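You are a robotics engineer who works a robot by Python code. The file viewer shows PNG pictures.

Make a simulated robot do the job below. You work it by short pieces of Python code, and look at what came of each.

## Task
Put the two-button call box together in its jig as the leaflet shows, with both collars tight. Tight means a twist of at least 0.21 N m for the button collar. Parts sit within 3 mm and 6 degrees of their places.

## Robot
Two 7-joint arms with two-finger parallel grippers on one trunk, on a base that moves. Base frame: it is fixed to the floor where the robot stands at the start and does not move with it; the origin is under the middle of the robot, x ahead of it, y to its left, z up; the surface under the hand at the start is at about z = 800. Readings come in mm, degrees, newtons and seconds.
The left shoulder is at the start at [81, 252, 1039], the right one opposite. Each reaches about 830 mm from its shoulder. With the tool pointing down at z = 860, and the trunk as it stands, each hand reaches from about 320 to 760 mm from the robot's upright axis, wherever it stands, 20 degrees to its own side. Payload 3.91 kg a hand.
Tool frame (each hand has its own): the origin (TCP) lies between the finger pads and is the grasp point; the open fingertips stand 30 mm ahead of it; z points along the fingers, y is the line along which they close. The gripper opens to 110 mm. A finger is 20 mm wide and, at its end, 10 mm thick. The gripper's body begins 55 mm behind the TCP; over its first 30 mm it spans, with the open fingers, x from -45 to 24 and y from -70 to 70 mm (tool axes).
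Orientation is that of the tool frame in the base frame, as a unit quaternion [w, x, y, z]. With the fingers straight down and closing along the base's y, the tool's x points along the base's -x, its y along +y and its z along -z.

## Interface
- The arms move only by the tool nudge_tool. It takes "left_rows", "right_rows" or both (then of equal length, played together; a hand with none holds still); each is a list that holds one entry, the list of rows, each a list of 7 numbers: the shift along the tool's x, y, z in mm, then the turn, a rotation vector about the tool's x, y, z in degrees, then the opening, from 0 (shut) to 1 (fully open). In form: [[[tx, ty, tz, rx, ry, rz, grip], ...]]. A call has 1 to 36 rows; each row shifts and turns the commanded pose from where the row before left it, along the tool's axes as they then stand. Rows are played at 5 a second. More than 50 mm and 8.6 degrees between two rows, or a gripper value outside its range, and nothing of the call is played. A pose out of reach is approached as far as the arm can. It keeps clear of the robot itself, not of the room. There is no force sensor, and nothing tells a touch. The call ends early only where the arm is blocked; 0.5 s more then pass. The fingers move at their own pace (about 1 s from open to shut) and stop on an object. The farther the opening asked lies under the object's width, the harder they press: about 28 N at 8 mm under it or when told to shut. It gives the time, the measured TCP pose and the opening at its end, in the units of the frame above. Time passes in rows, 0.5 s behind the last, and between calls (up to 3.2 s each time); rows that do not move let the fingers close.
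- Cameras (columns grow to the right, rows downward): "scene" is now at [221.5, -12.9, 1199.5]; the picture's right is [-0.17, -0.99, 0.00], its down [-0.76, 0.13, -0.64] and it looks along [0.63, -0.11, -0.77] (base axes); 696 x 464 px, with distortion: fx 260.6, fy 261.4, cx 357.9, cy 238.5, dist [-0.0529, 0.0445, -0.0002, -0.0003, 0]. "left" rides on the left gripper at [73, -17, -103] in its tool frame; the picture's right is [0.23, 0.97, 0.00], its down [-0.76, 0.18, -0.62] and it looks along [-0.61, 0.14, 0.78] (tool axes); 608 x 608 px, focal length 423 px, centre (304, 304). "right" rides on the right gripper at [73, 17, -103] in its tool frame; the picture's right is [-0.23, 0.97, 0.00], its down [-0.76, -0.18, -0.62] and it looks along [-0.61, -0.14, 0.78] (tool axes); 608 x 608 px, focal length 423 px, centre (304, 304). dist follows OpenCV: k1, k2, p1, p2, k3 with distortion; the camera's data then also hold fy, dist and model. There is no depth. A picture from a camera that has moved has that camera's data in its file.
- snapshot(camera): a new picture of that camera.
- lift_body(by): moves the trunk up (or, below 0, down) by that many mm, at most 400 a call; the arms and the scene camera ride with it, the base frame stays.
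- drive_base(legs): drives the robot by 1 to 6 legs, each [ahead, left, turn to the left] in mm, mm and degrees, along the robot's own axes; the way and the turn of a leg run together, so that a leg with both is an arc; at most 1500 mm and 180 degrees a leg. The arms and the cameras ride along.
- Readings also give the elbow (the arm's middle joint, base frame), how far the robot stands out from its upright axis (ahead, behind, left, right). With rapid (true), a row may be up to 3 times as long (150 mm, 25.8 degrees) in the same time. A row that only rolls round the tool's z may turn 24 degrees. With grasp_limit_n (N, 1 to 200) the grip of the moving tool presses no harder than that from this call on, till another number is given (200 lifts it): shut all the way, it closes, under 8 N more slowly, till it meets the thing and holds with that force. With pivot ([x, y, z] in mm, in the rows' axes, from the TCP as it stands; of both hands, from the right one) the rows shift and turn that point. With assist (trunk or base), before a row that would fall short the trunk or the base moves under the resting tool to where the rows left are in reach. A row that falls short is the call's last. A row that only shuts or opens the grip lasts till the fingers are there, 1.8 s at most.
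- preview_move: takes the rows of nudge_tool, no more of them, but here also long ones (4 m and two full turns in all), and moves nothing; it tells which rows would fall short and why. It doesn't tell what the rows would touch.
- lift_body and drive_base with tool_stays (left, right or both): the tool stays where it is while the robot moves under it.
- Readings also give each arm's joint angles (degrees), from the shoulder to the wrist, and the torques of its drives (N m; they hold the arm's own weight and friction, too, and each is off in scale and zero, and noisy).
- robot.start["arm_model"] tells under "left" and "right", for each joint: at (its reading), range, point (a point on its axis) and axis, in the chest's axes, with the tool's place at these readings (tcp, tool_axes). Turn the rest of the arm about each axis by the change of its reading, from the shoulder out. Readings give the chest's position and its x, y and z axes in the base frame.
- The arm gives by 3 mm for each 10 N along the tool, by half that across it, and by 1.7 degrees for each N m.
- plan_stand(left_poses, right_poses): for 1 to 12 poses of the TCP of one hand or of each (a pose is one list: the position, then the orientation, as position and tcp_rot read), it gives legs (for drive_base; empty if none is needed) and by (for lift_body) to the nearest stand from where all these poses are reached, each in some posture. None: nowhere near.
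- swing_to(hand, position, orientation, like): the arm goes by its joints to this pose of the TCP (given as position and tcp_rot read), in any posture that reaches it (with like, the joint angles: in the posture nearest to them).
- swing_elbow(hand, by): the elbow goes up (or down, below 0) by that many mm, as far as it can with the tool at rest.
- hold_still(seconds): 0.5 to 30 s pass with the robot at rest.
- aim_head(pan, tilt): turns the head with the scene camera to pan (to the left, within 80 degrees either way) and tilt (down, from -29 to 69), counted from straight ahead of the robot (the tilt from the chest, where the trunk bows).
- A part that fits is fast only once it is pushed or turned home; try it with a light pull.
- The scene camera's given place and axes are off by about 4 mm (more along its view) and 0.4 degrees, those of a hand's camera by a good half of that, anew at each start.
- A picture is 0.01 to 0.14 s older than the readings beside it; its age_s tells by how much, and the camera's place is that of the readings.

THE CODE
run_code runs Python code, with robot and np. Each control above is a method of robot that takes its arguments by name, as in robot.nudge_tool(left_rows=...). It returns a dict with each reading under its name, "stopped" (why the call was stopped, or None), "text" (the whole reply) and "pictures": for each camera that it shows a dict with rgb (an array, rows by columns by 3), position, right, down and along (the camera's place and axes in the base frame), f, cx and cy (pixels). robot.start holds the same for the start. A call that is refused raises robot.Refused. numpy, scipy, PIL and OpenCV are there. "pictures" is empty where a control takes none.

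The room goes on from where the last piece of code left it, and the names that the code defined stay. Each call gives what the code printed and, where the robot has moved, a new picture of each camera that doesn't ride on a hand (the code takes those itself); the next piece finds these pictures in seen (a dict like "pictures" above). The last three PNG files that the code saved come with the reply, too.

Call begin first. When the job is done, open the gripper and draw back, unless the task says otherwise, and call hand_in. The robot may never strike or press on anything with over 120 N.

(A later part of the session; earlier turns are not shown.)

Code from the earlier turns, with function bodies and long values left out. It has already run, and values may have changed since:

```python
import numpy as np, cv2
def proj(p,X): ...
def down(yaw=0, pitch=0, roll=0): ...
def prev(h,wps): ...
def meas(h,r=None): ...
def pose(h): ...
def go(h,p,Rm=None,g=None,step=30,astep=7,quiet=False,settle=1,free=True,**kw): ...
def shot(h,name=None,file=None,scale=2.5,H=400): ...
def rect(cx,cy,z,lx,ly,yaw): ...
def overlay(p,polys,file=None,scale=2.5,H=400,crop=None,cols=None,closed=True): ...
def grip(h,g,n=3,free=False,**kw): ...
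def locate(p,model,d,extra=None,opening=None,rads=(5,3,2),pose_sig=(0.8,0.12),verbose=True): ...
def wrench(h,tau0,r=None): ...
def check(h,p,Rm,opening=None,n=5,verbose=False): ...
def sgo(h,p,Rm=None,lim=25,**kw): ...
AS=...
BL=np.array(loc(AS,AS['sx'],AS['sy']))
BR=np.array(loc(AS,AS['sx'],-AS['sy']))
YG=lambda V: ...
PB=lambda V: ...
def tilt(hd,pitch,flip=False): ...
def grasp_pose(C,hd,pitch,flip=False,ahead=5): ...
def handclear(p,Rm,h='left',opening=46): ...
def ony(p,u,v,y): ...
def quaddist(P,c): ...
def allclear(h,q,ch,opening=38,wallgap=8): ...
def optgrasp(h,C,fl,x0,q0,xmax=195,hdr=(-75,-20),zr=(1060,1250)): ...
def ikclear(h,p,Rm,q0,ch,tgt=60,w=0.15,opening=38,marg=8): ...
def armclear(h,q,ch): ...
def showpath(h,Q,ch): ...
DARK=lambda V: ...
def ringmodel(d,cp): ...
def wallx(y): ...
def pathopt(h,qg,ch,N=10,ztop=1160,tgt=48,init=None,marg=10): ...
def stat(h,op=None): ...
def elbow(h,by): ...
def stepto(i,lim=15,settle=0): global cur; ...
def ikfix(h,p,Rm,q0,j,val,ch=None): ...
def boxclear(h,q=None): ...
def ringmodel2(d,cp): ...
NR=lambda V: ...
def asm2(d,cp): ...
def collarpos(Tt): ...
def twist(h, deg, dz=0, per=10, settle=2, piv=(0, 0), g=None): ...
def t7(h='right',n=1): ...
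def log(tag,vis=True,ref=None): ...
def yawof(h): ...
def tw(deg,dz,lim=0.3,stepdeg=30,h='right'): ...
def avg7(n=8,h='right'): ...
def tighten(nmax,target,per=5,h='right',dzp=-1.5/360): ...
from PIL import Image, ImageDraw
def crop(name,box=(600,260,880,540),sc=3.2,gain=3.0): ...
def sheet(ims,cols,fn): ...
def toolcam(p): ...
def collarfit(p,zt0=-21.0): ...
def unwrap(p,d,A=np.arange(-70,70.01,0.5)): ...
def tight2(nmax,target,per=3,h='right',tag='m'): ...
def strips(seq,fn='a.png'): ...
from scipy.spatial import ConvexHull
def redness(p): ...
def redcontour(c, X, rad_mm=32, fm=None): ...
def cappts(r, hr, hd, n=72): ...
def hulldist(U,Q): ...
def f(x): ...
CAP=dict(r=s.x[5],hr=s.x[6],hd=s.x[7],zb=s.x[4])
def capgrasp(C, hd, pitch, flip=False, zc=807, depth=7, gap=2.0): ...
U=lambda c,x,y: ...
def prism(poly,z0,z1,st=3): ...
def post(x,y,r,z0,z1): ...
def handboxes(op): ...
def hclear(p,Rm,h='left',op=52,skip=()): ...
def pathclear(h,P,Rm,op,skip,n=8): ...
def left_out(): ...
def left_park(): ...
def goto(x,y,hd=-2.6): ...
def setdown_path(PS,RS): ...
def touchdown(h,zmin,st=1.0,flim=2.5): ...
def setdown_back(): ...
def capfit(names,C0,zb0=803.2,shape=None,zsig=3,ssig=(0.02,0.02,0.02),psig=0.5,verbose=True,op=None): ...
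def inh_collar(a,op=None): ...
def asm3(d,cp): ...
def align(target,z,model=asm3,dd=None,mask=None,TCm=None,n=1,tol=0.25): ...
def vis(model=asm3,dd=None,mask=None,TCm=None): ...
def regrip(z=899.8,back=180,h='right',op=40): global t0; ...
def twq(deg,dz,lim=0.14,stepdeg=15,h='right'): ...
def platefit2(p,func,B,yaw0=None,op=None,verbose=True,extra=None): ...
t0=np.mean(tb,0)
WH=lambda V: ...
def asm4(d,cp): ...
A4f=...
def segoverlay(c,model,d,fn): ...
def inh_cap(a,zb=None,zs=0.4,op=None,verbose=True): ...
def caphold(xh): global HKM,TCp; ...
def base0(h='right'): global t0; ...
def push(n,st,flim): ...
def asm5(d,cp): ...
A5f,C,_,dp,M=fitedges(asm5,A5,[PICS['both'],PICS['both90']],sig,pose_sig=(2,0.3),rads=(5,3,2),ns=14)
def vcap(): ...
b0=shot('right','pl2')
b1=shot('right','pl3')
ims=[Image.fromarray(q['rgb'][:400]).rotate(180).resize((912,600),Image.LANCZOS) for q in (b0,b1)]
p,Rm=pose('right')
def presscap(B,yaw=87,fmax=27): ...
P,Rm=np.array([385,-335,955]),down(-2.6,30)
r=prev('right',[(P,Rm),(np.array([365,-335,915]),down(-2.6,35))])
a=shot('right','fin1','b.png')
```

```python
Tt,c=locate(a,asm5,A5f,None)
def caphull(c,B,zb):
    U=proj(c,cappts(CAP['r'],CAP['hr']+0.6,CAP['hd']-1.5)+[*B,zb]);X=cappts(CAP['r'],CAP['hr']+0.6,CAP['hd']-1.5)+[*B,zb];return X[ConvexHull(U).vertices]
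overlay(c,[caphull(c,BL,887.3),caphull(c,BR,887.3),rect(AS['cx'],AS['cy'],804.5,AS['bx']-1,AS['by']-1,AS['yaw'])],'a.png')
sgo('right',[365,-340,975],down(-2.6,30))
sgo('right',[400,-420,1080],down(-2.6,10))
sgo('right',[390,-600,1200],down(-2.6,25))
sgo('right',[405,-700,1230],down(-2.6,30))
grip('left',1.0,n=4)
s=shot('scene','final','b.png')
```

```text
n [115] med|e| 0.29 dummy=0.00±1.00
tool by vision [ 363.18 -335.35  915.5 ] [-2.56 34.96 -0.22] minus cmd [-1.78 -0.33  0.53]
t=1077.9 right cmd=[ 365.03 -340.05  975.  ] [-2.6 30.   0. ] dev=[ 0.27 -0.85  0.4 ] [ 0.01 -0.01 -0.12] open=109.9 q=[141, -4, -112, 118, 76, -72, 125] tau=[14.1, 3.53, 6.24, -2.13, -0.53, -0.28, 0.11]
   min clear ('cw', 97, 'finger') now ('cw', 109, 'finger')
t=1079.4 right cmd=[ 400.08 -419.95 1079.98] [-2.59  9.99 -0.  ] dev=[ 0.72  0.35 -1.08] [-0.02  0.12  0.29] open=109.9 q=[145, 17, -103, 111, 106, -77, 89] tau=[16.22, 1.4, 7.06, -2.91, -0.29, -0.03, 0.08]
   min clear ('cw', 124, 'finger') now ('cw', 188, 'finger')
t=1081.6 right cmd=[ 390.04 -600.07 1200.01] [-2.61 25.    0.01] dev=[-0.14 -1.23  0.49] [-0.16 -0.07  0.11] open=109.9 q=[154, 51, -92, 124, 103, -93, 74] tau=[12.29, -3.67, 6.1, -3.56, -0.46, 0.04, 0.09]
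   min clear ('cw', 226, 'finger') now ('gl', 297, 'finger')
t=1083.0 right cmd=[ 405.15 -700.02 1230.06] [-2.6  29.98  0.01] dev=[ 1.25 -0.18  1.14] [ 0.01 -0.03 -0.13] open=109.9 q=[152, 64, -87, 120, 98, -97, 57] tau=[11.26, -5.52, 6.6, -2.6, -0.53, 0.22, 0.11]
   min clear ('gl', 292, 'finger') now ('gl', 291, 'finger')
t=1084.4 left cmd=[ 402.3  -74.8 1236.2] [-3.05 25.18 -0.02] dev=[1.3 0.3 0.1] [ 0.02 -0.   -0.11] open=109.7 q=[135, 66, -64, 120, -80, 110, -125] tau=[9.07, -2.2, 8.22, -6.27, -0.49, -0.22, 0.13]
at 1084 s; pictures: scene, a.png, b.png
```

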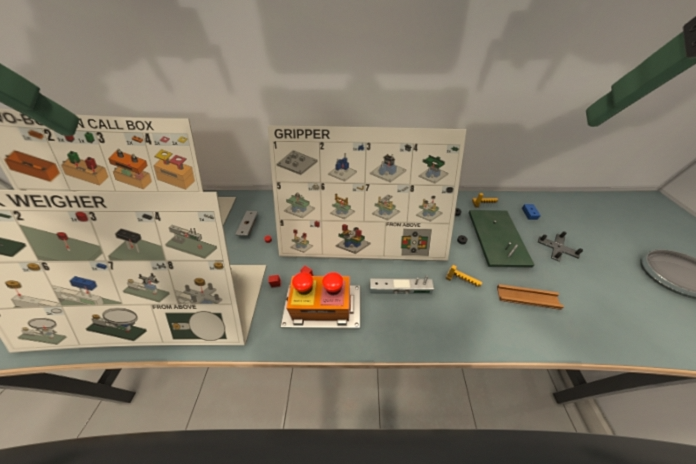

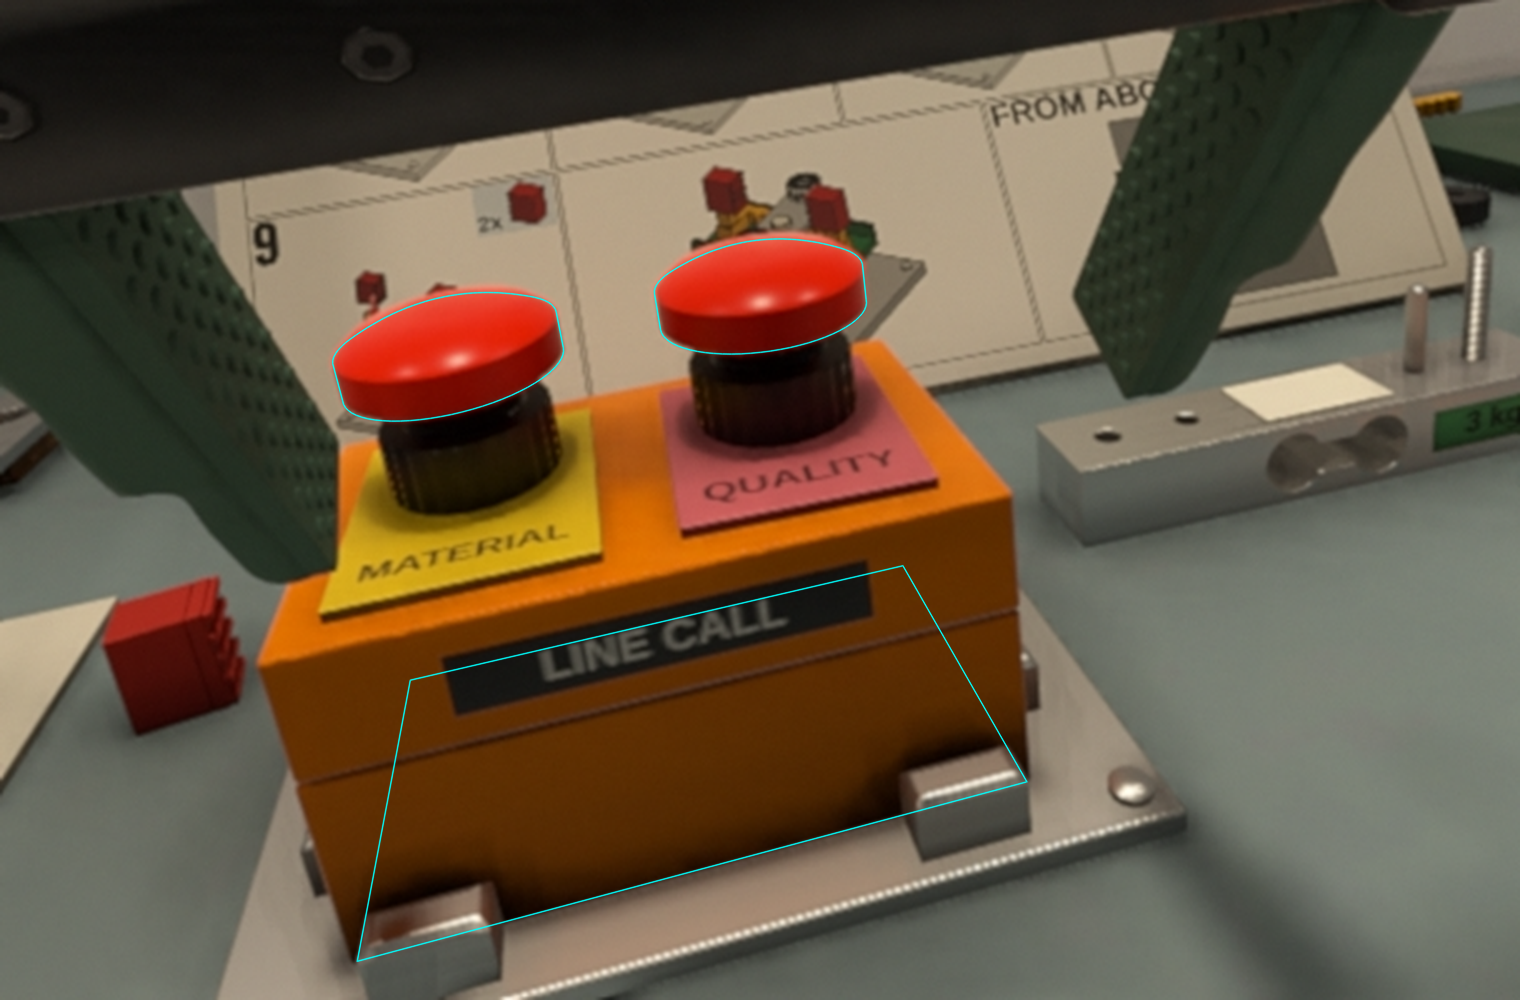

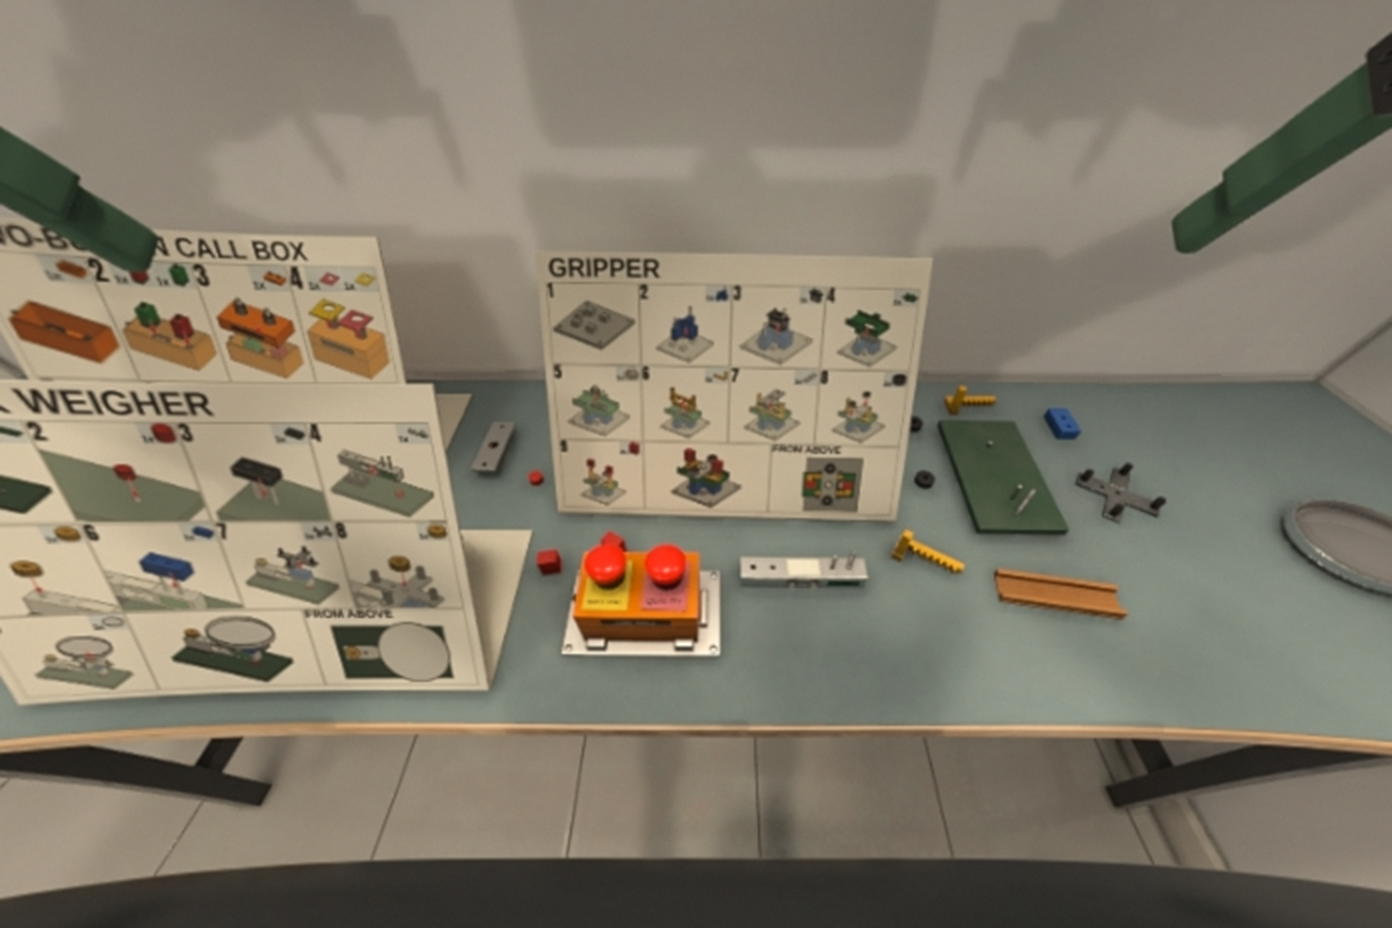

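Request:
hand_in()

```text
Handed in.
```

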